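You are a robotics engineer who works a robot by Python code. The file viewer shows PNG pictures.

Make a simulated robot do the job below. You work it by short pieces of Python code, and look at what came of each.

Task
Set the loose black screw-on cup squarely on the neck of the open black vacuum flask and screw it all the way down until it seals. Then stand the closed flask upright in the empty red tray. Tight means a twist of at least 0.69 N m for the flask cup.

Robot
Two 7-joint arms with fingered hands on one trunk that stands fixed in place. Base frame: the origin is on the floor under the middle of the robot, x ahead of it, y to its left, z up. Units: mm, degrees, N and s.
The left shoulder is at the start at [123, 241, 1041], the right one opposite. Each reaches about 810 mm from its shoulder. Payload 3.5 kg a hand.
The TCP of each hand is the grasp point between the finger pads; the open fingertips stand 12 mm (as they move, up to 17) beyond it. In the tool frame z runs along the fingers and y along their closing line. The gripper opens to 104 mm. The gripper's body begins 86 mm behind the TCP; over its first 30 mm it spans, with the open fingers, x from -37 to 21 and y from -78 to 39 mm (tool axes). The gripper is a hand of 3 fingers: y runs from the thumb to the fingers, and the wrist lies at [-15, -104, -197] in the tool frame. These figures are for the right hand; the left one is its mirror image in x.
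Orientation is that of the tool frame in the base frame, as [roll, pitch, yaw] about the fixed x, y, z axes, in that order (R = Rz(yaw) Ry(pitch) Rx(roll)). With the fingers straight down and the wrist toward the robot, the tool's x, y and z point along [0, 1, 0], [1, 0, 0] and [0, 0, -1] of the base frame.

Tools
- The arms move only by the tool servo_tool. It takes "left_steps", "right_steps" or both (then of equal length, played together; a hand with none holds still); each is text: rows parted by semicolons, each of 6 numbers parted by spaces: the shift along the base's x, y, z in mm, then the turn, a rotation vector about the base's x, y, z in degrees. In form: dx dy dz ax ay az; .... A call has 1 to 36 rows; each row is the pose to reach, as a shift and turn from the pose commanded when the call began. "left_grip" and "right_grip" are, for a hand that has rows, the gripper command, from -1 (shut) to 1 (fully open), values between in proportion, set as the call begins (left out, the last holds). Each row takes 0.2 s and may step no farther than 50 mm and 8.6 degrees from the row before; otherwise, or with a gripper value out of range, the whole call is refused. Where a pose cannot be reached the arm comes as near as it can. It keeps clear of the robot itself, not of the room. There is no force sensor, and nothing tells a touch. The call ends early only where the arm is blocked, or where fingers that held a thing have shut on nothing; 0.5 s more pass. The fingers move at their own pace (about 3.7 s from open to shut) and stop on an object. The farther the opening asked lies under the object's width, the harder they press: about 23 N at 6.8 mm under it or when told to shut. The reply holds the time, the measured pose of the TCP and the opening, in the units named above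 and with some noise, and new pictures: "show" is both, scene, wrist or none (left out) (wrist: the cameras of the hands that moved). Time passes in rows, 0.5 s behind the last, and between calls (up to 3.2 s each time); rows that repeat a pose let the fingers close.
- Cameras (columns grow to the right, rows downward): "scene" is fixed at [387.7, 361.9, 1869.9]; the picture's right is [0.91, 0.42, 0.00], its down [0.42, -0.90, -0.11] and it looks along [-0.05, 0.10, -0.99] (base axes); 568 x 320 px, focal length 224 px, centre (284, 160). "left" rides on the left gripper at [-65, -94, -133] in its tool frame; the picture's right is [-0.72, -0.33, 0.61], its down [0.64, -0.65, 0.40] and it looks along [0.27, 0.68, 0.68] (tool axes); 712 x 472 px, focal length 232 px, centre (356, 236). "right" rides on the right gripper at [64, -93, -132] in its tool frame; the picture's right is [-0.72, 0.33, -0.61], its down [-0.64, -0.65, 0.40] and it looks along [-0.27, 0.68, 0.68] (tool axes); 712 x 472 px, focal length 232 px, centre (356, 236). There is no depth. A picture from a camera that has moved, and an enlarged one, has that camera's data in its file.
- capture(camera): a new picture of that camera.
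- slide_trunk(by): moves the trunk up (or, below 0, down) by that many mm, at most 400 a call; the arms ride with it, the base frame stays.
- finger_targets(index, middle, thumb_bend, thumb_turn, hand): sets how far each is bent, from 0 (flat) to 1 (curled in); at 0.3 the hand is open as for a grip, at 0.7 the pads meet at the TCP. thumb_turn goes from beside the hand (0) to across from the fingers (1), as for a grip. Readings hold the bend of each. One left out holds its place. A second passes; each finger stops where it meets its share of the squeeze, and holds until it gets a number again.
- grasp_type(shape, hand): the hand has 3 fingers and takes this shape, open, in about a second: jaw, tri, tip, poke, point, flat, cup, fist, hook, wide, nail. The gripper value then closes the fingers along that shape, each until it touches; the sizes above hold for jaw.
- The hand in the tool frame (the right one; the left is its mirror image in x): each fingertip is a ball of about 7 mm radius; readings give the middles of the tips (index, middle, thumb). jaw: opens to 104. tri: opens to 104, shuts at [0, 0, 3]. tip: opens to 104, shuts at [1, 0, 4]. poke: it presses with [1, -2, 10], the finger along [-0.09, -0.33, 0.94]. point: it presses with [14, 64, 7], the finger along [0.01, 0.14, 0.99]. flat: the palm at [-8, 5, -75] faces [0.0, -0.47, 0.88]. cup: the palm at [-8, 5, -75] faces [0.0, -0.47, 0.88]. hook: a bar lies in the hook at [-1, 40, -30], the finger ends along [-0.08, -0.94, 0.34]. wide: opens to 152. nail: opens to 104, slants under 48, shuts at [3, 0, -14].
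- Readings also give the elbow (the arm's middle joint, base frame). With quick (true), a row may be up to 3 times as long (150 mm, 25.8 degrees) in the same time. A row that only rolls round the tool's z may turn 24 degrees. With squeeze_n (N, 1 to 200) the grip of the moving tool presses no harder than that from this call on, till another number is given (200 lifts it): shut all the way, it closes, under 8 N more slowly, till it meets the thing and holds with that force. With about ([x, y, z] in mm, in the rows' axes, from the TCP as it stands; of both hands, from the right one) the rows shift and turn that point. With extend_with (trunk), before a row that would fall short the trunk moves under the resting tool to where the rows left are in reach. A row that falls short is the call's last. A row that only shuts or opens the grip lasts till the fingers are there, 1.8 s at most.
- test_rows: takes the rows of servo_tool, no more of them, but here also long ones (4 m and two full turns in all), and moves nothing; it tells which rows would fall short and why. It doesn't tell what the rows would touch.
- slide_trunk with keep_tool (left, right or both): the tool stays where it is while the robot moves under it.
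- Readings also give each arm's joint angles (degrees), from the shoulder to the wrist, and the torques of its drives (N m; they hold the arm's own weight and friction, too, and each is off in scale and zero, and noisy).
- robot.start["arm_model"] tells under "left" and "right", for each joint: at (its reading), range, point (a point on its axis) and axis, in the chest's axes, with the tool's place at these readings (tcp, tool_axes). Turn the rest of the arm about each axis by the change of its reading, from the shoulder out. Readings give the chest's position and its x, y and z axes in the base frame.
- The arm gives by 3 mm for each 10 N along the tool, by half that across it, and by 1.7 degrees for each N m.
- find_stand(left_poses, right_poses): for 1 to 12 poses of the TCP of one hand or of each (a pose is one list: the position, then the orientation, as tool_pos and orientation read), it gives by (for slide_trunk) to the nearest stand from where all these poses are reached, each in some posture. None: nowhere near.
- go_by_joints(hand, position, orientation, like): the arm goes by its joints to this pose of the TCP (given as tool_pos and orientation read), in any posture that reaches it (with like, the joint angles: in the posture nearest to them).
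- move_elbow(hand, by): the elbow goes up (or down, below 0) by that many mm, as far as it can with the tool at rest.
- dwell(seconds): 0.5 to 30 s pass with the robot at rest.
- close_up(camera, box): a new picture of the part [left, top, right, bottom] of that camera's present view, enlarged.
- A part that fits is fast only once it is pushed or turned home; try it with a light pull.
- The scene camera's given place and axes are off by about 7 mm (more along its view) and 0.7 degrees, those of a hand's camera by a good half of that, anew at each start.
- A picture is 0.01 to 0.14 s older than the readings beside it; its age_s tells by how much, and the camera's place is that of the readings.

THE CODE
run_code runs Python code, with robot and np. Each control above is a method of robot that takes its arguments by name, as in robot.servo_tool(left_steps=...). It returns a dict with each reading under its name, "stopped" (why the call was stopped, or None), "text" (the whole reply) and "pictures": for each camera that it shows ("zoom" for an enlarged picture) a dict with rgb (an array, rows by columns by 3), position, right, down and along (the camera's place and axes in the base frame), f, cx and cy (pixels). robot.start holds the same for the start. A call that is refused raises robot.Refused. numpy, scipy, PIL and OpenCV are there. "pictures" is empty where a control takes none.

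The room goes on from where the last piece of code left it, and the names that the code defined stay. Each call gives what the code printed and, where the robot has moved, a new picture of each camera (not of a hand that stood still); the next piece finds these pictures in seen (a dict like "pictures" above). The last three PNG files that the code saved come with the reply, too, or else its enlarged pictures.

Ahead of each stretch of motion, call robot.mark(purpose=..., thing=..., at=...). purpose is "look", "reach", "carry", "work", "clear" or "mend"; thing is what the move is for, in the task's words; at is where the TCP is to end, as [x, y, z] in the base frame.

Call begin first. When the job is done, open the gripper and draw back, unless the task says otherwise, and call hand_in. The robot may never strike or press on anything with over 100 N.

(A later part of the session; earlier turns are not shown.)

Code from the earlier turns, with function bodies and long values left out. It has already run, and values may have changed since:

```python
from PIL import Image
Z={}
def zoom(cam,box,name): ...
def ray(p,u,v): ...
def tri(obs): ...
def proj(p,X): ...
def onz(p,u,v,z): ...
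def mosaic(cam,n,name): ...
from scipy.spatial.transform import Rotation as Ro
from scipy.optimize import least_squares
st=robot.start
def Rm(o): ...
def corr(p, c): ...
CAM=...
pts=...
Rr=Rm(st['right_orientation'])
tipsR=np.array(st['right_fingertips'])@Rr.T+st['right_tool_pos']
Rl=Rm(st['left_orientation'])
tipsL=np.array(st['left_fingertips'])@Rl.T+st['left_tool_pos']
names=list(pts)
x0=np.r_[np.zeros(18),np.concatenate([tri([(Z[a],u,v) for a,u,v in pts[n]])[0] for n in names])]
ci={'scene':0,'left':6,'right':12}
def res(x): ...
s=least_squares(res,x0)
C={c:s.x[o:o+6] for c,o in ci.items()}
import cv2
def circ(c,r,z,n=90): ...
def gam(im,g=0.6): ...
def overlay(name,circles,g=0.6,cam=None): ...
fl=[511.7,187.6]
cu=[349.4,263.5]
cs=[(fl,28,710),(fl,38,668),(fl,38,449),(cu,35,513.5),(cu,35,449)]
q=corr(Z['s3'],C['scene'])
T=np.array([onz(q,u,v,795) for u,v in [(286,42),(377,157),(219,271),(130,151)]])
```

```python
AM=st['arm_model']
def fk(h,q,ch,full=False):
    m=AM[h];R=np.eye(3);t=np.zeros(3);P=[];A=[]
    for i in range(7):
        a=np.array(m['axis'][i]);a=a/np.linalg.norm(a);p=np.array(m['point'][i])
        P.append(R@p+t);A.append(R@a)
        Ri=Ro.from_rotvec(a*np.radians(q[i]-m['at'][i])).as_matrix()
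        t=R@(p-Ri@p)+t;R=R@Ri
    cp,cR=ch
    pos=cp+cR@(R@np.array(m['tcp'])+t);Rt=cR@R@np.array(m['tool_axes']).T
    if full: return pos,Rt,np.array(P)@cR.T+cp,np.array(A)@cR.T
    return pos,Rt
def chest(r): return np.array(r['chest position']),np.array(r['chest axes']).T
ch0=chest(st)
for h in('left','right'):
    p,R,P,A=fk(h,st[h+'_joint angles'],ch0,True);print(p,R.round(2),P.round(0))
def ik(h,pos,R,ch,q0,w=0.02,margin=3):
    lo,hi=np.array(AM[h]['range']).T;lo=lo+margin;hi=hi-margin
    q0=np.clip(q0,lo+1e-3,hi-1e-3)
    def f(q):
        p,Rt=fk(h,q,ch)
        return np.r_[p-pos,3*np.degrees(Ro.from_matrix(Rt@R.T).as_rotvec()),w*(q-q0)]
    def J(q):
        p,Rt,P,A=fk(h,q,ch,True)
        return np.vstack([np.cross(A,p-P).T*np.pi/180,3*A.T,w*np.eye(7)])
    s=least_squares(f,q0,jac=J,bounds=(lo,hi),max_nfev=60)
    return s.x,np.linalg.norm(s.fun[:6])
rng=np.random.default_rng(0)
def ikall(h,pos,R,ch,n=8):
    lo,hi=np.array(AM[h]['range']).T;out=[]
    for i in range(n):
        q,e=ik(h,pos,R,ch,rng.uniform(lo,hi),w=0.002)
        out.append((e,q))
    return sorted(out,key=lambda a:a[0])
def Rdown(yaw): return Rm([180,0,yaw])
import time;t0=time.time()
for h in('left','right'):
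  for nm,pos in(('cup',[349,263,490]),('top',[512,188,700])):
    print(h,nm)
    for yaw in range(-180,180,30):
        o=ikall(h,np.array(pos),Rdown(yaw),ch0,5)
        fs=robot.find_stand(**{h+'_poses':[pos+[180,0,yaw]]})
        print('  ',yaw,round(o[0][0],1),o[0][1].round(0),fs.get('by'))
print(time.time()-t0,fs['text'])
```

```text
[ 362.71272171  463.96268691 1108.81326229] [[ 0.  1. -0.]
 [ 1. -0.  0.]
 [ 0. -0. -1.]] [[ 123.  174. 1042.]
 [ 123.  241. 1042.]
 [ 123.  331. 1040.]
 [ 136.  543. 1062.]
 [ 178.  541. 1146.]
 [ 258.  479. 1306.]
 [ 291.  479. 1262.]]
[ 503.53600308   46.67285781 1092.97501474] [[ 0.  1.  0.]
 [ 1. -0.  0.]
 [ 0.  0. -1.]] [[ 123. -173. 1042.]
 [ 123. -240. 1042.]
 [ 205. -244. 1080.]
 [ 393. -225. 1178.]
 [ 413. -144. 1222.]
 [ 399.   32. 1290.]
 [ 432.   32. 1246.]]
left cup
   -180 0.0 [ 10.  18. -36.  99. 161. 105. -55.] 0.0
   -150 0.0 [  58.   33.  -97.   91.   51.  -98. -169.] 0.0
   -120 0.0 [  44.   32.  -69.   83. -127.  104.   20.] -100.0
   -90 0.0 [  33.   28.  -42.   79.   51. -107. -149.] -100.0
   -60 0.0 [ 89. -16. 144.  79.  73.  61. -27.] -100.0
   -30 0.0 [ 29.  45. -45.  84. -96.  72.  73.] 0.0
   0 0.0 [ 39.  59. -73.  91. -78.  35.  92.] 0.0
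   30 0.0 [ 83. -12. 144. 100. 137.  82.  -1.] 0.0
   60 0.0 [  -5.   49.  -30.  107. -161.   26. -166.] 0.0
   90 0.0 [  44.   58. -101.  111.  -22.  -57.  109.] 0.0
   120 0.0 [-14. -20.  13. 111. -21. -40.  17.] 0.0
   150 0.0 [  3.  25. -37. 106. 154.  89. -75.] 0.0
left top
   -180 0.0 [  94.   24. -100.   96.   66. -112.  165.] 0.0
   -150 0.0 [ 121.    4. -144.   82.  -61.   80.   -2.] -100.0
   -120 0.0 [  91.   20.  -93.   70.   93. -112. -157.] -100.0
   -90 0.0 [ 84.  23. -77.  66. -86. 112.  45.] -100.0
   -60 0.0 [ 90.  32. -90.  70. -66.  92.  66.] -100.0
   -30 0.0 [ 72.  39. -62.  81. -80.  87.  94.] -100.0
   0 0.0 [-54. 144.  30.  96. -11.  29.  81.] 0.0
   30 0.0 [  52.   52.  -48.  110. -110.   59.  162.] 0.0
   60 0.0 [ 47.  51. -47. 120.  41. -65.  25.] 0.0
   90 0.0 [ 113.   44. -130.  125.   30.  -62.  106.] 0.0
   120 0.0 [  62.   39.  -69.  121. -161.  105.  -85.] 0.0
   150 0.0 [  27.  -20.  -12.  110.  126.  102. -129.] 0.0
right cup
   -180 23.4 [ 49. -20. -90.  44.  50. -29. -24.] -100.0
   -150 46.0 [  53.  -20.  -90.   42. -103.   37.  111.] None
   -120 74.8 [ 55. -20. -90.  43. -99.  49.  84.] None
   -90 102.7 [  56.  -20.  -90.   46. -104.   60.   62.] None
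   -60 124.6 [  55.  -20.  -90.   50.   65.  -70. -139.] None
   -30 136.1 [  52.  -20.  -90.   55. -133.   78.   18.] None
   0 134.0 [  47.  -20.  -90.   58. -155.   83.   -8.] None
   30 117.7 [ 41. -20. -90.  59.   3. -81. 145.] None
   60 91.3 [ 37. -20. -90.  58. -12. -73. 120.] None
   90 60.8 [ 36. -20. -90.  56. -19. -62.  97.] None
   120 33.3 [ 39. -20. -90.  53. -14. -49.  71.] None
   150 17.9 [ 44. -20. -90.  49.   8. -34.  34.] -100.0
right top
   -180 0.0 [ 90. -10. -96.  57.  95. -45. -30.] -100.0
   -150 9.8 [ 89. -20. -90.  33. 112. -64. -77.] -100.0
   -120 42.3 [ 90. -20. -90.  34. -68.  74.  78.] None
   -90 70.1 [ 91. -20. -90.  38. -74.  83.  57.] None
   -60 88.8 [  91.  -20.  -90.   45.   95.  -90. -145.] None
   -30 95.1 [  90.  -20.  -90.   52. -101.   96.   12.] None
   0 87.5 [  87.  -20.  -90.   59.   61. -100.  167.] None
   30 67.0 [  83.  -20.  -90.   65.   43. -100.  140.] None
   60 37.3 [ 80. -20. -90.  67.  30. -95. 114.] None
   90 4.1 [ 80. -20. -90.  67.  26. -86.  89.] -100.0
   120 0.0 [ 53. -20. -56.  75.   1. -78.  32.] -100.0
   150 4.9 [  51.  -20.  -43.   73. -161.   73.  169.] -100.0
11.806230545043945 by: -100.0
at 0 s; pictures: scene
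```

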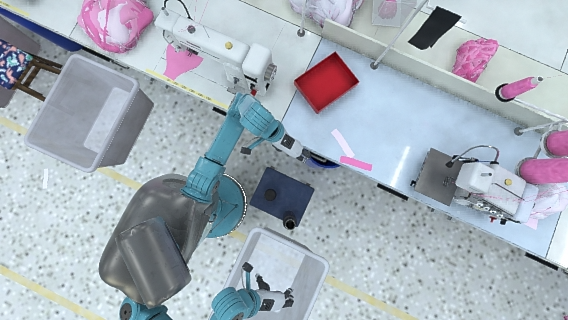

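```python
def Rside(a,tilt=0):
    a=np.radians(a);t=np.radians(tilt)
    z=np.array([np.cos(a)*np.cos(t),np.sin(a)*np.cos(t),-np.sin(t)]);y=np.array([np.sin(a),-np.cos(a),0]);return np.c_[np.cross(y,z),y,z]
def eul(R): return list(Ro.from_matrix(R).as_euler('xyz',degrees=True))
import warnings;warnings.filterwarnings('ignore')
for tilt in(0,10,20):
  for a in(60,75,90,105,120):
    R=Rside(a,tilt);pos=[512,188,615]
    o=ikall('right',np.array(pos),R,ch0,6)
    print(tilt,a,round(o[0][0],1),o[0][1].round(0),robot.find_stand(right_poses=[pos+eul(R)]).get('by'))
for pos in([375,917,1003],[360,890,1003],[350,870,1003]):
    print(pos,[(yaw,robot.find_stand(left_poses=[pos+[180,0,yaw],[pos[0],pos[1],1070,180,0,yaw]]).get('by')) for yaw in range(60,241,20)])
q=corr(Z['S0'],C['scene'])
for z in(750,950,1050): print(z,onz(q,1105,285,z).round(),onz(q,1060,378,z).round(),onz(q,1055,305,z).round(),onz(q,1085,205,z).round(),onz(q,1127,487,z).round(),onz(q,1510,728,z).round())
```

```text
0 60 0.0 [  34.  -19.  -67.   30. -115.  -50. -132.] None
0 75 0.0 [  37.  -11.  -67.   38. -129.  -37. -118.] -100.0
0 90 0.0 [  52.   -9.  -99.   32. -117.  -42.  -97.] -100.0
0 105 7.9 [  56.  -16. -105.   11. -141.  -50.  -67.] -100.0
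0 120 28.5 [  60.  -15. -101.   11. -161.  -53.  -53.] -100.0
10 60 0.0 [  26.  -15.  -55.   50. -108.  -36. -160.] 0.0
10 75 0.0 [ 20. -20. -26.  55. 152. -14. -87.] 0.0
10 90 0.0 [ 38.  -4. -59.  51.  11.  15.  90.] -100.0
10 105 0.0 [ 48.  -7. -63.  35. 160. -31. -55.] -100.0
10 120 13.8 [ 59. -15. -67.  11. 154. -50. -48.] -100.0
20 60 0.0 [ 18. -19. -42.  61. -97. -25. 168.] None
20 75 0.0 [ 19. -17. -33.  65. -40.  -3. 104.] None
20 90 0.0 [ 37.  -2. -58.  62. 161.   2. -67.] -100.0
20 105 0.0 [  58.    1.  -87.   51. -161.  -13.  -76.] -100.0
20 120 0.0 [ 56. -17. -33.  18. -74.  49. 140.] -100.0
[375, 917, 1003] [(60, None), (80, None), (100, None), (120, None), (140, None), (160, None), (180, None), (200, None), (220, None), (240, None)]
[360, 890, 1003] [(60, None), (80, None), (100, None), (120, None), (140, None), (160, None), (180, None), (200, None), (220, None), (240, None)]
[350, 870, 1003] [(60, None), (80, None), (100, None), (120, None), (140, None), (160, None), (180, None), (200, None), (220, None), (240, None)]
750 [112. 877. 750.] [113. 737. 750.] [ 65. 824. 750.] [ 41. 966. 750.] [253. 643. 750.] [816. 566. 750.]
950 [162. 785. 950.] [163. 671. 950.] [123. 742. 950.] [103. 858. 950.] [277. 593. 950.] [740. 530. 950.]
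1050 [ 187.  739. 1050.] [ 187.  637. 1050.] [ 152.  701. 1050.] [ 135.  804. 1050.] [ 290.  568. 1050.] [ 702.  512. 1050.]
at 0 s; pictures: scene
```

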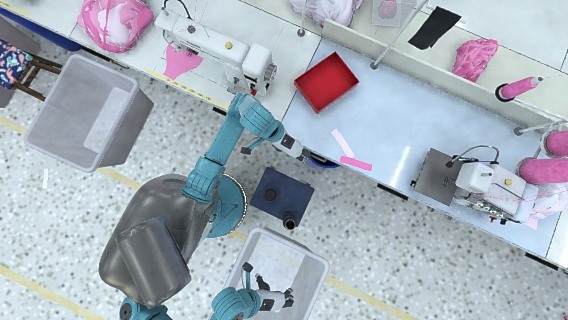

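```python
for pos in([375,917],[355,880],[345,862],[338,850],[325,830]):
    for z in(1003,1058):
        o=ikall('left',np.array(pos+[z]),Rdown(155),ch0,5)
        d=np.array(pos+[z])-st['left_tool_pos']
        t=robot.test_rows(left_steps='%.0f %.0f %.0f 0 0 65'%tuple(d))
        print(pos,z,round(o[0][0],1),o[0][1].round(0),robot.find_stand(left_poses=[pos+[z,180,0,155]]).get('by'),t['text'])
def RsideL(a,tilt=0):
    a=np.radians(a);t=np.radians(tilt)
    z=np.array([np.cos(a)*np.cos(t),np.sin(a)*np.cos(t),-np.sin(t)]);y=np.array([-np.sin(a),np.cos(a),0]);return np.c_[np.cross(y,z),y,z]
for tilt in(0,15,30):
  for pos,As in(([512,188,615],(-90,-70,-50,-30,-10)),([375,917,917],(0,20,40,60)),([375,917,980],(0,20,40,60))):
    for a in As:
        R=RsideL(a,tilt);o=ikall('left',np.array(pos),R,ch0,5)
        print(tilt,pos,a,round(o[0][0],1),o[0][1].round(0),robot.find_stand(left_poses=[pos+eul(R)]).get('by'))
```

```text
[375, 917] 1003 35.3 [-27. 108.  52.  11.  86. -58.   0.] None left hand would fall short: row 1 (row 1: the arm is stretched; short by 75.0 mm and 10.0 degrees; no clear posture reaches the last pose from here; it does with the tool turned by [27.0, -13.0, 0.0] degrees about the base axes; with extend_with the robot looks for a place from which the rows are in reach)
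left fingertips at the last pose, as now bent (base frame): [[406.0, 966.0, 999.0], [391.0, 974.0, 998.0], [351.0, 862.0, 1000.0]]
[375, 917] 1058 44.8 [-17. 112.  32.  11.  96. -59.   1.] None left hand would fall short: row 1 (row 1: the arm is stretched; short by 94.0 mm and 13.0 degrees; no clear posture reaches the last pose from here; with extend_with the robot looks for a place from which the rows are in reach)
left fingertips at the last pose, as now bent (base frame): [[406.0, 966.0, 1054.0], [391.0, 974.0, 1053.0], [351.0, 862.0, 1055.0]]
[355, 880] 1003 10.0 [135.  66.  18.  11. -39. -70. -12.] None left hand would fall short: row 1 (row 1: the arm is stretched; short by 21.0 mm and 3.0 degrees; no clear posture reaches the last pose from here; it does with the tool turned by [28.0, 10.0, 0.0] degrees about the base axes; with extend_with the robot looks for a place from which the rows are in reach)
left fingertips at the last pose, as now bent (base frame): [[386.0, 929.0, 999.0], [371.0, 937.0, 998.0], [331.0, 825.0, 1000.0]]
[355, 880] 1058 20.3 [147.  67. -34.  11.   1. -74.  -7.] None left hand would fall short: row 1 (row 1: the arm is stretched; short by 44.0 mm and 7.0 degrees; no clear posture reaches the last pose from here; it does with the tool turned by [28.0, 10.0, 0.0] degrees about the base axes; with extend_with the robot looks for a place from which the rows are in reach)
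left fingertips at the last pose, as now bent (base frame): [[386.0, 929.0, 1054.0], [371.0, 937.0, 1053.0], [331.0, 825.0, 1055.0]]
[345, 862] 1003 0.0 [142.  56.  72.  23. -96. -67. -21.] None every row is in reach
left fingertips at the last pose, as now bent (base frame): [[376.0, 911.0, 999.0], [361.0, 919.0, 998.0], [321.0, 807.0, 1000.0]]
[345, 862] 1058 8.7 [ -25.  122. -109.   11. -110.  -70.  -13.] None left hand would fall short: row 1 (row 1: the arm is stretched; short by 19.0 mm and 3.0 degrees; the last pose is in reach with the trunk moved by 100.0 mm; with extend_with the robot looks for a place from which the rows are in reach)
left fingertips at the last pose, as now bent (base frame): [[376.0, 911.0, 1054.0], [361.0, 919.0, 1053.0], [321.0, 807.0, 1055.0]]
[338, 850] 1003 0.0 [ -6. 128. -62.  38.   7.  50. 169.] None every row is in reach
left fingertips at the last pose, as now bent (base frame): [[369.0, 899.0, 999.0], [354.0, 907.0, 998.0], [314.0, 795.0, 1000.0]]
[338, 850] 1058 1.0 [-12. 112.  53.  11.  73. -76.  -2.] None every row is in reach
left fingertips at the last pose, as now bent (base frame): [[369.0, 899.0, 1054.0], [354.0, 907.0, 1053.0], [314.0, 795.0, 1055.0]]
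[325, 830] 1003 0.0 [ -5. 136. -72.  53.  20.  44. 161.] 100.0 every row is in reach
left fingertips at the last pose, as now bent (base frame): [[356.0, 879.0, 999.0], [341.0, 887.0, 998.0], [301.0, 775.0, 1000.0]]
[325, 830] 1058 0.0 [ 14.  99.  45.  41.  55. -88.   9.] 100.0 every row is in reach
left fingertips at the last pose, as now bent (base frame): [[356.0, 879.0, 1054.0], [341.0, 887.0, 1053.0], [301.0, 775.0, 1055.0]]
0 [512, 188, 615] -90 0.0 [  42.   40.  -72.   53. -161.  -58.  -63.] -100.0
0 [512, 188, 615] -70 0.0 [  67.   39. -133.   72.  -85.  -74. -104.] -100.0
0 [512, 188, 615] -50 0.0 [ 25.  40. -67.  81.  81.  53.  54.] -100.0
0 [512, 188, 615] -30 0.0 [ 25.  32. -71.  83.  99.  71.  36.] -100.0
0 [512, 188, 615] -10 0.0 [ 27.  21. -72.  77. 109.  90.  28.] -100.0
0 [375, 917, 917] 0 5.5 [ 20.  74.  27.  11. -21.  42. 165.] None
0 [375, 917, 917] 20 0.0 [-11.  60.  50.  56. 145.   4.   4.] -100.0
0 [375, 917, 917] 40 0.0 [ 33.  40.  63.  66. 159.  20. -69.] -100.0
0 [375, 917, 917] 60 0.0 [ 27.  52.  32.  59. 132.  54. -13.] -100.0
0 [375, 917, 980] 0 0.0 [ -29.   82.   36.   24. -161.  -36.  -16.] None
0 [375, 917, 980] 20 0.0 [ 57.  47.  84.  62.  33. -44.  26.] -100.0
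0 [375, 917, 980] 40 0.0 [ -59.   75.   66.   72.  -11.  -46. -165.] -100.0
0 [375, 917, 980] 60 0.0 [ 32.  53.  37.  65. -45. -54. 153.] -100.0
15 [512, 188, 615] -90 0.0 [  73.   46. -126.   72. -116.  -51.  -94.] -100.0
15 [512, 188, 615] -70 0.0 [  60.   52. -111.   87.  -90.  -48. -124.] 0.0
15 [512, 188, 615] -50 0.0 [  2. -20.  27.  96.  80. -40. -20.] 0.0
15 [512, 188, 615] -30 0.0 [  7.  28. -42.  97. 104.  49.   5.] 0.0
15 [512, 188, 615] -10 0.0 [ -4. -20.  -2.  91.  60.  29.   8.] 0.0
15 [375, 917, 917] 0 0.0 [ 29.  72.  67.  20.  82. -46.   5.] None
15 [375, 917, 917] 20 0.0 [120.  54. 115.  61. 161.  48. 146.] -100.0
15 [375, 917, 917] 40 0.0 [127.  45. 120.  70.   8. -30. -60.] -100.0
15 [375, 917, 917] 60 0.0 [ -61.  142.  -59.   63.   86.  -18. -121.] -100.0
15 [375, 917, 980] 0 0.0 [ -41.   80.   69.   30.  -35.   33. -169.] None
15 [375, 917, 980] 20 0.0 [119.  49. 100.  64. -20. -51. -17.] 0.0
15 [375, 917, 980] 40 0.0 [  36.  111.  -58.   73. -161.   39.   18.] -100.0
15 [375, 917, 980] 60 0.0 [ 29.  63.  30.  66. -21. -68. 140.] -100.0
30 [512, 188, 615] -90 0.0 [ 90.  -9. 144.  87. 143.  97.  89.] 0.0
30 [512, 188, 615] -70 0.0 [ 16.  48. -40. 100. 140.   7. -29.] 0.0
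30 [512, 188, 615] -50 0.0 [  61.   52. -109.  107.  -45.  -61. -169.] 0.0
30 [512, 188, 615] -30 0.0 [ -7. -15.   2. 107. -28. -17.  88.] None
30 [512, 188, 615] -10 0.0 [ -5. -20.  -6. 101. -82. -35. 141.] -100.0
30 [375, 917, 917] 0 0.0 [ 25.  74.  58.  27.  69. -48.  19.] None
30 [375, 917, 917] 20 0.0 [  36.  108.  -67.   60.   15.   -7. -169.] -100.0
30 [375, 917, 917] 40 0.0 [ 92.  37.  88.  67. -39. -35.  31.] -100.0
30 [375, 917, 917] 60 0.0 [ 39.  60.  28.  58. 161.  71. -54.] -100.0
30 [375, 917, 980] 0 0.0 [ 157.   96. -108.   28.   99.  -44.   27.] None
30 [375, 917, 980] 20 0.0 [  22.  117.  -62.   60.    1.   -1. -143.] 0.0
30 [375, 917, 980] 40 0.0 [ 23. 116. -48.  67.  52. -34. 166.] 0.0
30 [375, 917, 980] 60 0.0 [ 87.  38.  64.  59. -73. -48.  90.] -100.0
at 0 s; pictures: scene
```

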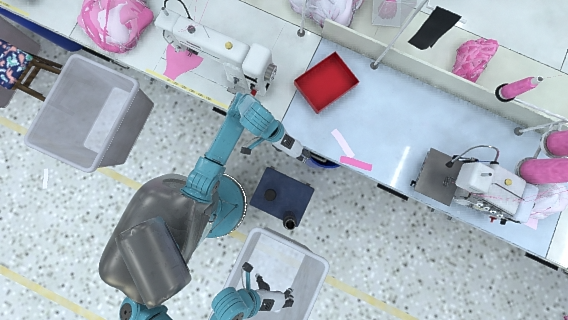

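```python
robot.mark(purpose='reach',thing='black screw-on cup',at=[349,263,490])
r=robot.slide_trunk(by=-100);print(r['text'])
```

```text
t: 2.0
left_tool_pos: [362.8, 464.3, 1007.8]
left_orientation: [179.6, 0.3, 90.0]
left_gripper_width: 103.5
left_shape: jaw
left_bend: [0.3, 0.3, 0.3, 0.97]
left_fingertips: [[-6.3, 58.4, 3.0], [11.6, 58.9, 4.0], [0.7, -59.0, 2.3]]
left_joint angles: [-55.0, 82.3, 146.1, 113.1, 106.0, -115.1, 20.8]
left_joint torques: [1.27, 1.9, 3.37, 0.01, -0.16, 0.71, -0.05]
left_elbow: [139.3, 542.4, 958.8]
right_tool_pos: [502.8, 47.4, 994.1]
right_orientation: [179.8, 0.0, 90.0]
right_gripper_width: 103.6
right_shape: jaw
right_bend: [0.3, 0.3, 0.3, 0.97]
right_fingertips: [[5.8, 58.3, 3.3], [-10.8, 59.0, 4.0], [0.0, -58.7, 2.8]]
right_joint angles: [144.9, 3.5, -70.8, 94.7, -95.7, 109.1, -90.9]
right_joint torques: [9.68, 2.49, 3.78, -1.02, -0.82, -0.47, 0.05]
right_elbow: [422.6, -229.5, 1099.1]
trunk travel left (down, up): [-41.0, 713.0]
chest position: [149.4, -0.2, 947.3]
chest axes: [[0.9089, 0.0, -0.4171], [0.0, 1.0, -0.0001], [0.4171, 0.0001, 0.9089]]
at 2 s; pictures: scene, right, left
```

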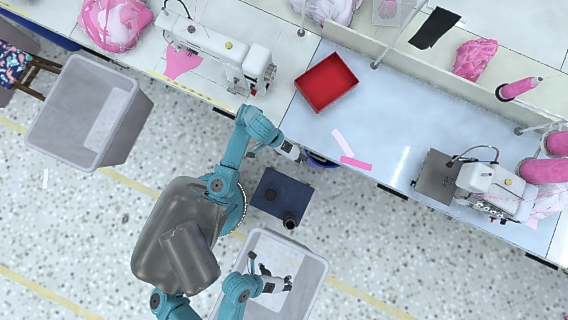

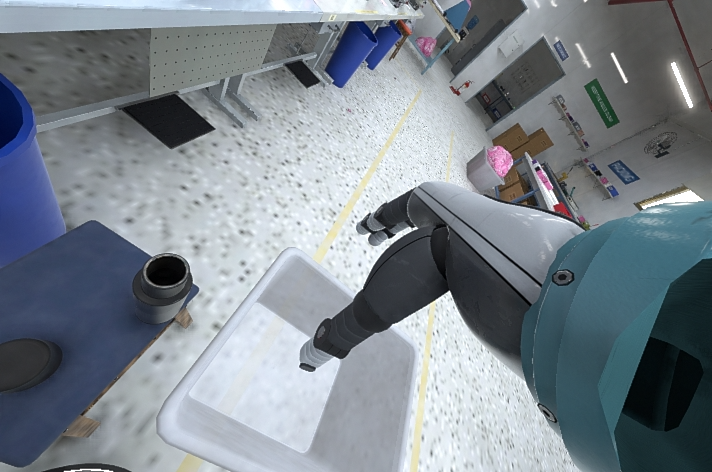

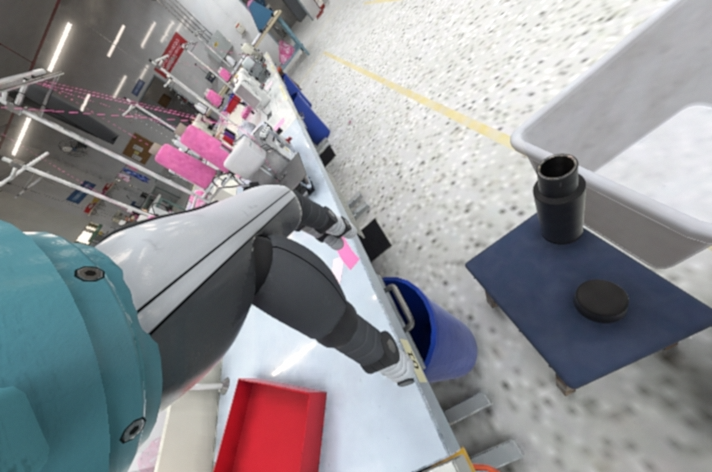

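```python
last=r;ch=chest(r)
def mosaic(cam,n,name,save=False):
    p0=robot.capture(camera=cam)['pictures'][cam]
    H,W=p0['rgb'].shape[:2]
    big=np.zeros((H*n,W*n,3),np.uint8);ps=[]
    for i in range(n):
        for j in range(n):
            p=robot.close_up(camera=cam,box=[j*W/n,i*H/n,(j+1)*W/n,(i+1)*H/n])['pictures']['zoom']
            big[i*H:(i+1)*H,j*W:(j+1)*W]=p['rgb'];ps.append(p)
    q=dict(ps[0])
    for k in('position','right','down','along'): q[k]=np.mean([p[k] for p in ps],0)
    q['rgb']=big;Z[name]=q;CAM[name]=cam
    if save: Image.fromarray(big).save(name+'.png')
    return q
mosaic('left',4,'L1');mosaic('right',4,'R1')
print(robot.capture(camera='left').keys())
mid={h:np.array(AM[h]['range']).mean(1) for h in AM}
def ikc(h,pos,R,ch,q0):
    lo,hi=np.array(AM[h]['range']).T;half=(hi-lo)/2
    def f(q):
        p,Rt=fk(h,q,ch)
        return np.r_[p-pos,3*np.degrees(Ro.from_matrix(Rt@R.T).as_rotvec()),0.01*(q-q0),0.5*((q-mid[h])/half)**4]
    s=least_squares(f,np.clip(q0,lo+.1,hi-.1),bounds=(lo,hi),max_nfev=40)
    return s.x,np.linalg.norm(s.fun[:6])
q=np.array([60,55,-60,120,41,-65,25.])
for ys in(range(60,241,20),range(60,-181,-20)):
    qq=q.copy()
    for yaw in ys:
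        qq,e=ikc('left',np.array([512,188,700]),Rdown(yaw),ch,qq);print('top',yaw,round(e,1),qq.round(0),fk('left',qq,ch,True)[2][3].round())
qq=q.copy()
for yaw in range(60,201,20):
    qq,e=ikc('left',np.array([349,263,490]),Rdown(yaw),ch,qq);print('cup',yaw,round(e,1),qq.round(0),fk('left',qq,ch,True)[2][3].round())
    q2,e=ikc('left',np.array([349,263,560]),Rdown(yaw),ch,qq);print('   above',round(e,1),q2.round(0),robot.find_stand(left_poses=[[349,263,490,180,0,yaw],[349,263,560,180,0,yaw],[512,188,780,180,0,yaw]]).get('by'))
for a in(75,90,105):
    print(a,[(round(e,1),q.round(0).tolist()) for e,q in ikall('right',np.array([512,188,615]),Rside(a),ch,4)])
```

```text
dict_keys(['stopped', 'text', 'taken', 'pictures'])
top 60 0.0 [ 70.  61. -50. 137.  54. -74.  38.] [299. 493. 836.]
top 80 0.0 [ 73.  55. -54. 141.  42. -90.  61.] [320. 475. 824.]
top 100 0.0 [  80.   49.  -64.  141.   37. -106.   84.] [355. 451. 827.]
top 120 0.0 [  96.   43.  -80.  137.   44. -115.  112.] [395. 426. 866.]
top 140 0.0 [ 112.   36.  -97.  131.   60. -115.  140.] [427. 396. 924.]
top 160 0.0 [ 123.   29. -107.  122.   78. -110.  161.] [442. 365. 970.]
top 180 7.3 [ 119.   28. -103.  112.   86. -115.  172.] [447. 356. 954.]
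top 200 3.6 [ 152.    3. -147.  104.  127.  -76.  172.] [ 422.  238. 1103.]
top 220 25.5 [ 147.    6. -147.   92.  138.  -84.  172.] [ 436.  257. 1079.]
top 240 53.5 [ 141.   10. -147.   81.  146.  -91.  172.] [ 446.  280. 1052.]
top 60 0.0 [ 70.  61. -50. 137.  54. -74.  38.] [299. 493. 836.]
top 40 0.0 [ 71.  63. -49. 131.  70. -66.  10.] [294. 499. 844.]
top 20 0.0 [ 72.  60. -48. 123.  86. -68. -18.] [304. 492. 841.]
top 0 0.0 [ 76.  56. -49. 114.  98. -77. -41.] [326. 477. 835.]
top -20 0.0 [ 81.  50. -53. 105. 105. -87. -61.] [353. 457. 836.]
top -40 0.0 [ 88.  45. -60.  98. 110. -96. -78.] [380. 436. 848.]
top -60 0.0 [  96.   41.  -71.   92.  114. -103.  -95.] [405. 416. 870.]
top -80 0.0 [ 105.   36.  -84.   89.  116. -107. -112.] [425. 395. 899.]
top -100 0.0 [ 113.   31.  -96.   89.  117. -108. -129.] [440. 373. 930.]
top -120 0.0 [ 120.   27. -105.   92.  115. -108. -146.] [448. 353. 958.]
top -140 0.0 [ 125.   24. -112.   97.  110. -107. -160.] [451. 339. 981.]
top -160 0.0 [ 126.   24. -112.  105.  101. -108. -172.] [451. 337. 985.]
top -180 25.8 [ 126.   23. -112.  118.   90. -108. -172.] [451. 335. 987.]
cup 60 0.0 [ 24.  79. -66. 133. -15. -35.  70.] [178. 532. 858.]
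   above 7.7 [ 18.  91. -55. 144.  -8. -34.  71.] 100.0
cup 80 0.0 [ 18.  74. -63. 136. -20. -54.  85.] [168. 523. 830.]
   above 24.0 [  6.  85. -46. 144. -16. -47.  88.] 100.0
cup 100 0.0 [ 14.  65. -60. 138. -21. -72.  94.] [155. 504. 791.]
   above 36.0 [ -7.  65. -33. 144. -19. -67.  85.] 100.0
cup 120 0.0 [ 11.  55. -54. 137. -21. -89. 100.] [137. 473. 747.]
   above 31.5 [ -5.  33. -31. 144. -30. -94.  71.] 100.0
cup 140 0.0 [   7.   41.  -44.  135.  -23. -102.  102.] [113. 423. 704.]
   above 16.7 [  -6.   12.  -23.  144.  -41. -100.   65.] 100.0
cup 160 0.0 [   2.   23.  -31.  131.  -31. -109.   99.] [ 79. 342. 668.]
   above 0.0 [  -2.    7.  -22.  144.  -45. -111.   74.] 0.0
cup 180 0.0 [   0.    2.  -19.  127.  -44. -110.   95.] [ 69. 241. 653.]
   above 0.0 [   1.  -10.  -16.  139.  -58. -112.   75.] 100.0
cup 200 0.0 [   5.  -12.   -9.  122.  -52. -113.   99.] [ 93. 173. 653.]
   above 0.0 [   7.  -22.   -8.  133.  -66. -115.   82.] 200.0
75 [(np.float64(0.0), [54.0, 6.0, -90.0, 83.0, -70.0, -47.0, -166.0]), (np.float64(6.8), [19.0, -10.0, -43.0, 86.0, -90.0, -5.0, 169.0]), (np.float64(6.8), [19.0, -10.0, -43.0, 86.0, -90.0, -5.0, 169.0]), (np.float64(203.6), [-63.0, 144.0, 52.0, 126.0, -28.0, -33.0, -158.0])]
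90 [(np.float64(0.0), [35.0, 2.0, -55.0, 82.0, -161.0, -3.0, -99.0]), (np.float64(0.0), [40.0, 5.0, -62.0, 82.0, -110.0, -8.0, -144.0]), (np.float64(0.0), [39.0, 4.0, -60.0, 82.0, 63.0, 7.0, 42.0]), (np.float64(0.0), [39.0, 4.0, -60.0, 82.0, -119.0, -6.0, -137.0])]
105 [(np.float64(0.0), [34.0, -6.0, -36.0, 75.0, 98.0, -32.0, -8.0]), (np.float64(0.0), [43.0, 3.0, -53.0, 75.0, 124.0, -19.0, -19.0]), (np.float64(0.0), [60.0, 10.0, -81.0, 75.0, 35.0, 15.0, 92.0]), (np.float64(187.0), [-63.0, 144.0, 52.0, 121.0, 134.0, 20.0, 33.0])]
at 2 s; pictures: scene, 228_zoom.png, 229_zoom.png, 230_zoom.png
```

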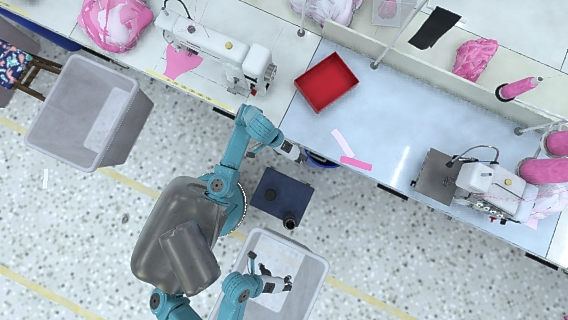

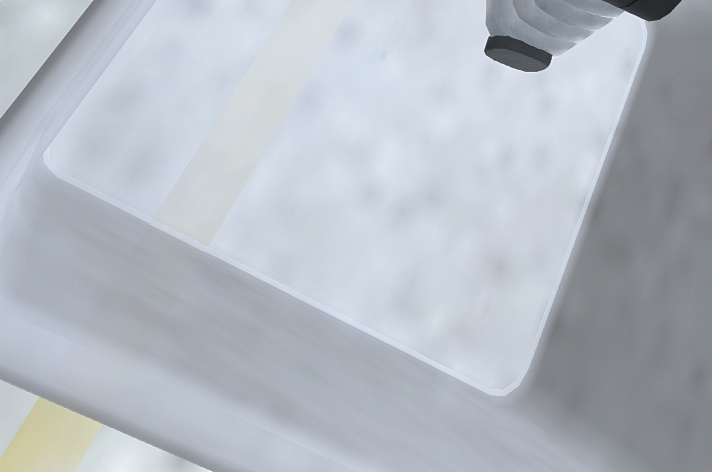

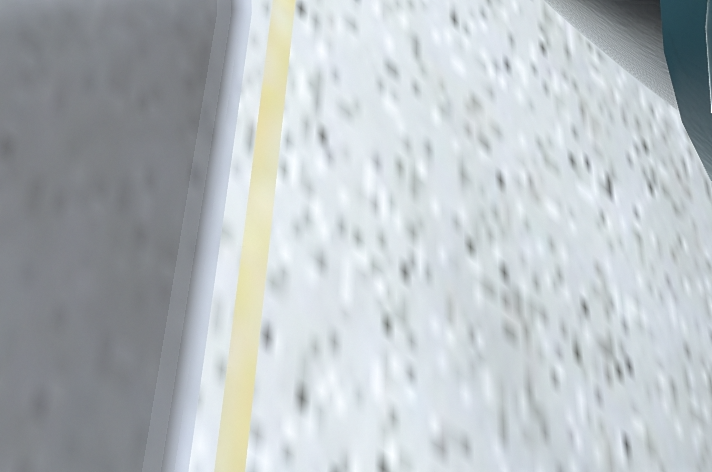

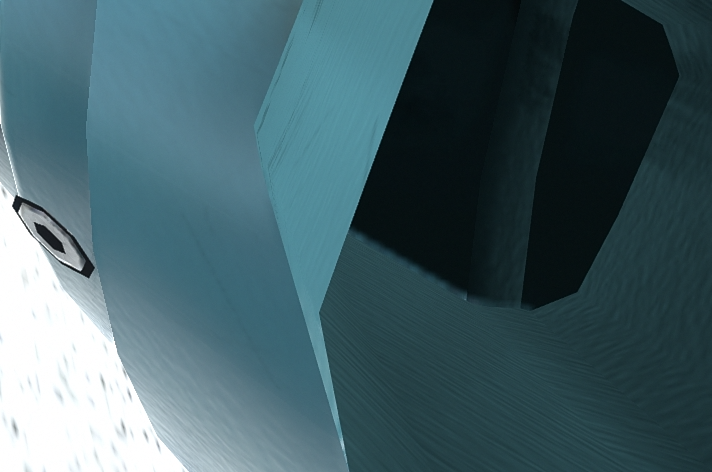

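```python
from scipy.spatial.transform import Slerp
from scipy.interpolate import PchipInterpolator
def pose(r,h): return np.array(r[h+'_tool_pos']),Rm(r[h+'_orientation'])
cmd={h:pose(last,h) for h in('left','right')}
def path(h,wps,n,ease=True):
    # wps: list of (t in 0..1, pos, R)
    ts=[0]+[w[0] for w in wps]
    P=PchipInterpolator(ts,np.array([cmd[h][0]]+[np.array(w[1],float) for w in wps]))
    S=Slerp(ts,Ro.from_matrix([cmd[h][1]]+[w[2] for w in wps]))
    u=np.arange(1,n+1)/n
    if ease: u=0.5*u+0.5*(3*u**2-2*u**3)
    u=np.clip(u,0,1)
    return [(P(t),S(t).as_matrix()) for t in u]
def rows(h,ps):
    p0,R0=cmd[h]
    return '; '.join(' '.join('%.2f'%v for v in np.r_[p-p0,np.degrees(Ro.from_matrix(R@R0.T).as_rotvec())]) for p,R in ps)
def steps(h,ps):
    a=[cmd[h]]+ps
    return round(max(np.linalg.norm(a[i+1][0]-a[i][0]) for i in range(len(ps))),1),round(max(np.degrees(Ro.from_matrix(a[i+1][1]@a[i][1].T).magnitude()) for i in range(len(ps))),1)
LOG=[]
def go(left=None,right=None,quiet=False,**kw):
    global last
    a={}
    if left: a['left_steps']=rows('left',left)
    if right: a['right_steps']=rows('right',right)
    r=robot.servo_tool(**a,**kw);last=r
    if left: cmd['left']=left[-1]
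    if right: cmd['right']=right[-1]
    LOG.append((dict(cmd),r))
    if not quiet or r['stopped']: print(r['text'])
    for h in cmd:
        p,R=pose(r,h);print(h,'err',(p-cmd[h][0]).round(1),np.degrees(Ro.from_matrix(R@cmd[h][1].T).as_rotvec()).round(2),'w',r[h+'_gripper_width'])
    return r
n=26
PL=path('left',[(0.45,[400,375,800],Rdown(50)),(1,[355,268,585],Rdown(20))],n)
PR=path('right',[(0.5,[505,45,790],Slerp([0,1],Ro.from_matrix([cmd['right'][1],Rside(85)]))(0.5).as_matrix()),(1,[503,88,618],Rside(85))],n)
print(steps('left',PL),steps('right',PR))
print(robot.test_rows(left_steps=rows('left',PL),right_steps=rows('right',PR)))
for h,P in(('left',PL),('right',PR)):
    qq=np.array(last[h+'_joint angles'])
    for i,(p,R) in enumerate(P):
        qq,e=ikc(h,p,R,ch,qq)
        if i%3==1:print(h,i,round(e,1),qq.round(),fk(h,qq,ch,True)[2][3].round())
```

```text
(np.float64(22.6), np.float64(4.2)) (np.float64(18.4), np.float64(4.3))
{'stopped': None, 'text': 'right hand would fall short: row 16 (row 16: joint 5 at its end (1 is at the shoulder); short by 8.0 mm and 2.0 degrees; another posture of the arm reaches the last pose; with extend_with the robot looks for a place from which the rows are in reach)\nleft fingertips at the last pose, as now bent (base frame): [[369.0, 211.0, 581.0], [386.0, 216.0, 580.0], [335.0, 323.0, 583.0]]\nright fingertips at the last pose, as now bent (base frame): [[561.0, 85.0, 622.0], [562.0, 86.0, 605.0], [445.0, 94.0, 616.0]]', 'right hand would fall short': 'row 16 (row 16: joint 5 at its end (1 is at the shoulder); short by 8.0 mm and 2.0 degrees; another posture of the arm reaches the last pose; with extend_with the robot looks for a place from which the rows are in reach)', 'left fingertips at the last pose, as now bent (base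 frame)': [[369.0, 211.0, 581.0], [386.0, 216.0, 580.0], [335.0, 323.0, 583.0]], 'right fingertips at the last pose, as now bent (base frame)': [[561.0, 85.0, 622.0], [562.0, 86.0, 605.0], [445.0, 94.0, 616.0]], 'pictures': {}}
left 1 0.0 [ -35.   81.  123.  117.  106. -112.   19.] [139. 542. 940.]
left 4 0.0 [ -29.   75.  109.  123.  108. -102.   12.] [120. 539. 916.]
left 7 0.0 [-28.  70.  96. 130. 108. -92.   1.] [103. 533. 894.]
left 10 0.0 [-27.  66.  82. 134. 106. -84. -11.] [ 93. 527. 874.]
left 13 0.0 [-26.  63.  67. 138. 101. -76. -20.] [ 87. 521. 858.]
left 16 0.0 [-25.  61.  51. 140.  94. -70. -28.] [ 84. 515. 843.]
left 19 0.0 [-23.  60.  37. 140.  87. -65. -35.] [ 85. 511. 832.]
left 22 0.0 [-20.  60.  24. 139.  81. -61. -40.] [ 87. 508. 821.]
left 25 0.0 [-18.  60.  16. 138.  77. -59. -44.] [ 89. 504. 813.]
right 1 0.0 [149.   8. -79. 101. -91.  98. -85.] [ 414. -257. 1115.]
right 4 0.0 [144.  15. -82. 113. -97.  89. -75.] [ 425. -289. 1091.]
right 7 0.0 [ 135.   21.  -84.  125. -110.   81.  -63.] [ 439. -323. 1045.]
right 10 0.0 [ 123.   28.  -90.  134. -131.   74.  -51.] [ 445. -355.  981.]
right 13 0.0 [ 103.   34.  -92.  138. -158.   67.  -45.] [ 428. -386.  886.]
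right 16 0.0 [  28.    9.  -34.  133. -164.   62. -112.] [ 211. -270.  641.]
right 19 0.0 [  18.    6.  -30.  122. -152.   39. -126.] [ 155. -257.  637.]
right 22 0.0 [  19.   10.  -36.  109. -136.   17. -133.] [ 159. -278.  638.]
right 25 0.0 [  28.   17.  -50.   98. -126.   -4. -130.] [ 201. -309.  646.]
at 2 s; pictures: scene
```

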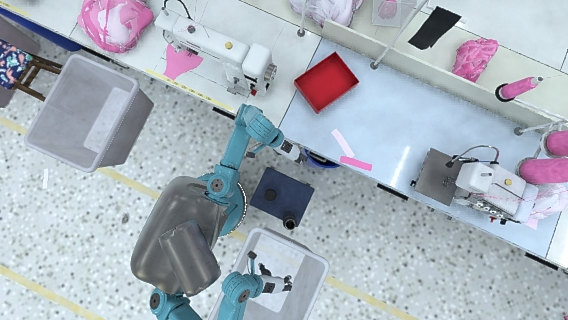

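```python
def sl(A,B,t): return Slerp([0,1],Ro.from_matrix([A,B]))(t).as_matrix()
def test(left=None,right=None):
    a={}
    if left: a['left_steps']=rows('left',left)
    if right: a['right_steps']=rows('right',right)
    return ' | '.join(l for l in robot.test_rows(**a)['text'].split('\n') if 'fingertips' not in l)
for a in(78,85,95):
  Rg=Rside(a);g=np.array([512,188,618]);pre=g-100*Rg[:,2]
  for nm,Rmid,pm in(('early',sl(cmd['right'][1],Rg,0.8),[520,60,800]),('late',sl(cmd['right'][1],Rg,0.25),[520,60,780]),('yaw',sl(Rdown(130),Rg,0.3),[520,70,790]),('yaw2',sl(Rdown(160),Rg,0.3),[520,70,790])):
    P=path('right',[(0.5,pm,Rmid),(1,pre,Rg)],26)+[(pre+(g-pre)*k/4,Rg) for k in range(1,5)]
    print(a,nm,steps('right',P),test(right=P)[:130])
```

```text
78 early (np.float64(25.0), np.float64(7.0)) right hand would fall short: row 12, 13, 14, 15, 16, 17, 18, 19, 20, 21, 22, 23, 24, 25, 26, 27, 28, 29, 30 (row 12: joint 5 at it
78 late (np.float64(25.0), np.float64(6.5)) right hand would fall short: row 17, 18, 19, 20, 21, 22, 23, 24, 25, 26, 27, 28, 29, 30 (row 17: joint 5 at its end (1 is at the s
78 yaw (np.float64(25.0), np.float64(6.8)) every row is in reach
78 yaw2 (np.float64(25.0), np.float64(7.8)) every row is in reach
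85 early (np.float64(25.0), np.float64(6.9)) every row is in reach
85 late (np.float64(25.0), np.float64(6.5)) right hand would fall short: row 18, 19, 20, 21, 22, 23, 24, 25, 26, 27, 28, 29, 30 (row 18: joint 5 at its end (1 is at the shoul
85 yaw (np.float64(25.0), np.float64(6.6)) every row is in reach
85 yaw2 (np.float64(25.0), np.float64(7.5)) every row is in reach
95 early (np.float64(25.0), np.float64(6.9)) every row is in reach
95 late (np.float64(25.0), np.float64(6.5)) every row is in reach
95 yaw (np.float64(25.0), np.float64(6.4)) every row is in reach
95 yaw2 (np.float64(25.0), np.float64(7.2)) every row is in reach
at 2 s; pictures: scene
```

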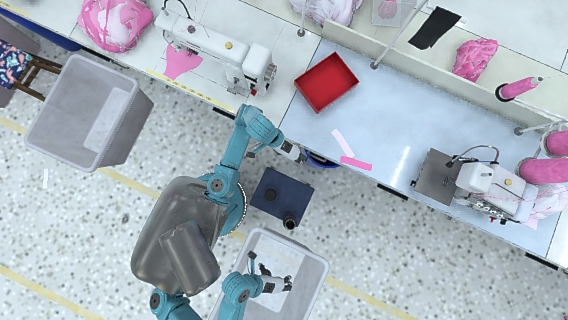

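```python
def handpts(h):
    s=1 if h=='right' else -1
    P=[[x*s,y,z] for x in(-20,15) for y in(-68,-52,52,74) for z in(11,-30)]+[[x*s,y,z] for x in(-37,24) for y in(-78,-20,45) for z in(-86,-116)]+[[(64+dx)*s,-93+dy,-132+dz] for dx in(-22,22) for dy in(-22,22) for dz in(-22,22)]+[[-15*s,-104,-197]]
    return np.array(P,float)
def clear(h,ps,c,r,ztop):
    m=1e9
    for p,R in ps:
        X=handpts(h)@R.T+p
        d=np.hypot(np.maximum(np.linalg.norm(X[:,:2]-c,axis=1)-r,0),np.maximum(X[:,2]-ztop,0));m=min(m,d.min())
    return round(m,1)
Rg=Rside(90);n=24
PL=path('left',[(0.45,[400,375,800],Rdown(50)),(1,[352,266,575],Rdown(20))],n)
PR=path('right',[(0.5,[520,55,790],sl(Rdown(130),Rg,0.3)),(1,[512,95,618],Rg)],n)
t=test(PL,PR);print(t,steps('left',PL),steps('right',PR),clear('left',PL,fl,38,712),clear('right',PR,fl,38,712))
print(min(np.linalg.norm((handpts('left')@a[1].T+a[0])[:,None]-(handpts('right')@b[1].T+b[0])[None],axis=2).min() for a,b in zip(PL,PR)))
if t.startswith('every') and clear('right',PR,fl,38,712)>25:
    robot.mark(purpose='reach',thing='black screw-on cup (left hand) and vacuum flask (right hand)',at=[349,263,490])
    r=go(PL,PR)
```

```text
every row is in reach (np.float64(24.8), np.float64(4.6)) (np.float64(19.9), np.float64(7.0)) 60.8 58.6
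108.67839040517448
t: 7.3
left_tool_pos: [353.0, 264.9, 574.7]
left_orientation: [-179.7, -0.1, 20.0]
left_gripper_width: 103.6
left_shape: jaw
left_bend: [0.3, 0.3, 0.3, 0.97]
left_fingertips: [[-6.3, 58.4, 3.0], [11.6, 58.9, 4.0], [0.7, -59.0, 2.3]]
left_joint angles: [-46.7, 84.1, 28.5, 137.4, 76.4, -30.7, -34.6]
left_joint torques: [2.77, 2.47, 4.19, 3.91, 0.2, 0.59, -0.03]
left_elbow: [163.0, 542.7, 908.5]
right_tool_pos: [511.7, 93.1, 615.0]
right_orientation: [100.8, -89.6, 169.3]
right_gripper_width: 103.7
right_shape: jaw
right_bend: [0.3, 0.3, 0.3, 0.97]
right_fingertips: [[5.8, 58.3, 3.3], [-10.8, 59.0, 4.0], [0.0, -58.7, 2.8]]
right_joint angles: [35.2, 19.7, -55.8, 94.4, -154.8, -5.9, -95.5]
right_joint torques: [5.9, -2.07, 1.59, 6.87, -0.28, -1.17, -0.1]
right_elbow: [238.5, -321.4, 654.6]
left joints allow a turn about the tool's z of: [190.0, -20.0]
right joints allow a turn about the tool's z of: [200.0, -100.0]
trunk travel left (down, up): [-41.0, 713.0]
chest position: [149.6, -0.2, 947.3]
chest axes: [[0.9088, 0.0, -0.4172], [0.0, 1.0, 0.0], [0.4172, 0.0, 0.9088]]
left err [ 1.  -1.1 -0.3] [0.32 0.01 0.  ] w 103.6
right err [-0.3 -1.9 -3. ] [-0.07 -0.39  0.1 ] w 103.7
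at 7 s; pictures: scene, right, left
```

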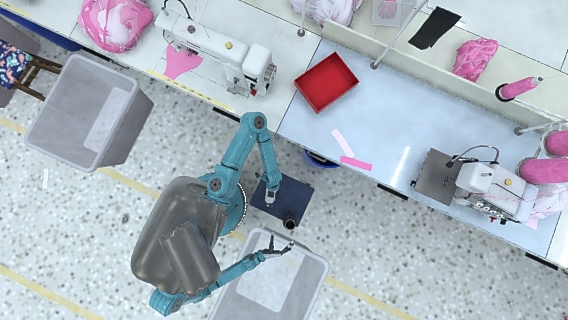

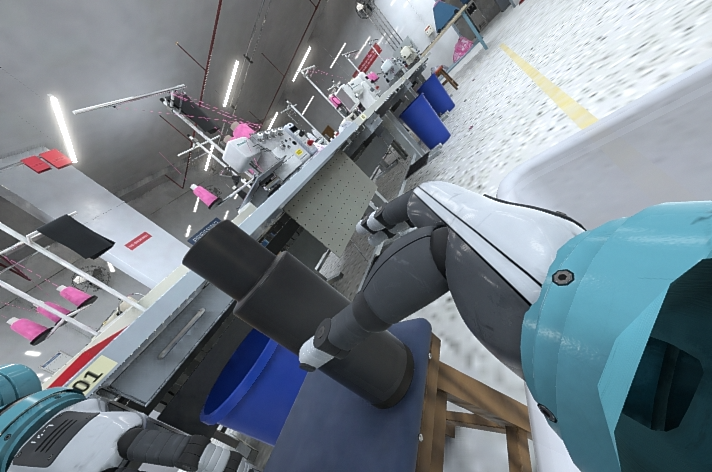

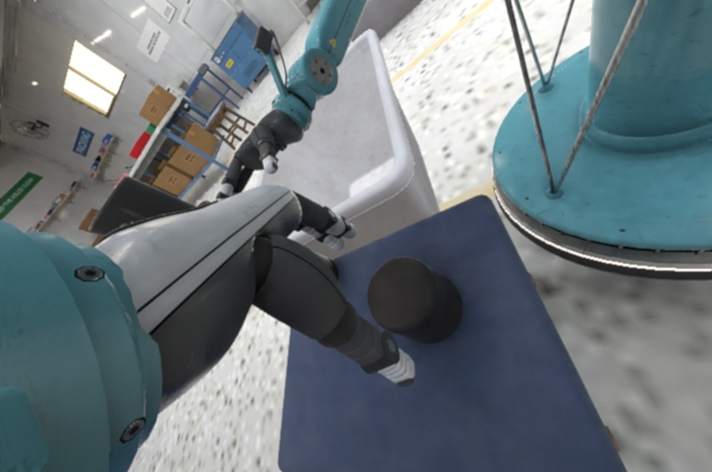

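```python
mosaic('left',4,'L2');mosaic('right',4,'R2')
from scipy.ndimage import map_coordinates,gaussian_filter
def crop_overlay(name,circles,pad=40,g=0.55,size=700,extra=None):
    p=corr(Z[name],C[CAM[name]]);U=np.vstack([proj(p,circ(*c) if not isinstance(c,np.ndarray) else c) for c in circles])
    H,W=p['rgb'].shape[:2]
    x0,y0=np.maximum(U.min(0)-pad,0).astype(int);x1,y1=np.minimum(U.max(0)+pad,[W,H]).astype(int)
    s=size/max(x1-x0,y1-y0)
    im=cv2.resize(gam(p['rgb'][y0:y1,x0:x1],g),None,fx=s,fy=s,interpolation=cv2.INTER_CUBIC)
    for u,v in (U-[x0,y0])*s: cv2.circle(im,(int(u),int(v)),1,(255,255,0),-1)
    if extra is not None:
        for u,v in (extra-[x0,y0])*s: cv2.circle(im,(int(u),int(v)),1,(255,0,0),-1)
    out=np.zeros((size,size,3),np.uint8);out[:im.shape[0],:im.shape[1]]=im[:size,:size];return out
cf=[(fl,27,710),(fl,27,653),(fl,38,653),(fl,38,449)];cc=[(cu,34.5,513.5),(cu,38,449)]
Image.fromarray(np.hstack([crop_overlay('R2',cf),crop_overlay('L2',cc)])).save('o1.png')
Image.fromarray(np.hstack([crop_overlay('L1',cf),crop_overlay('L2',cf)])).save('o2.png')
Image.fromarray(np.hstack([crop_overlay('R1',cf),crop_overlay('L1',cc)])).save('o3.png')
```

```text
at 7 s; pictures: o1.png, o2.png, o3.png
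```

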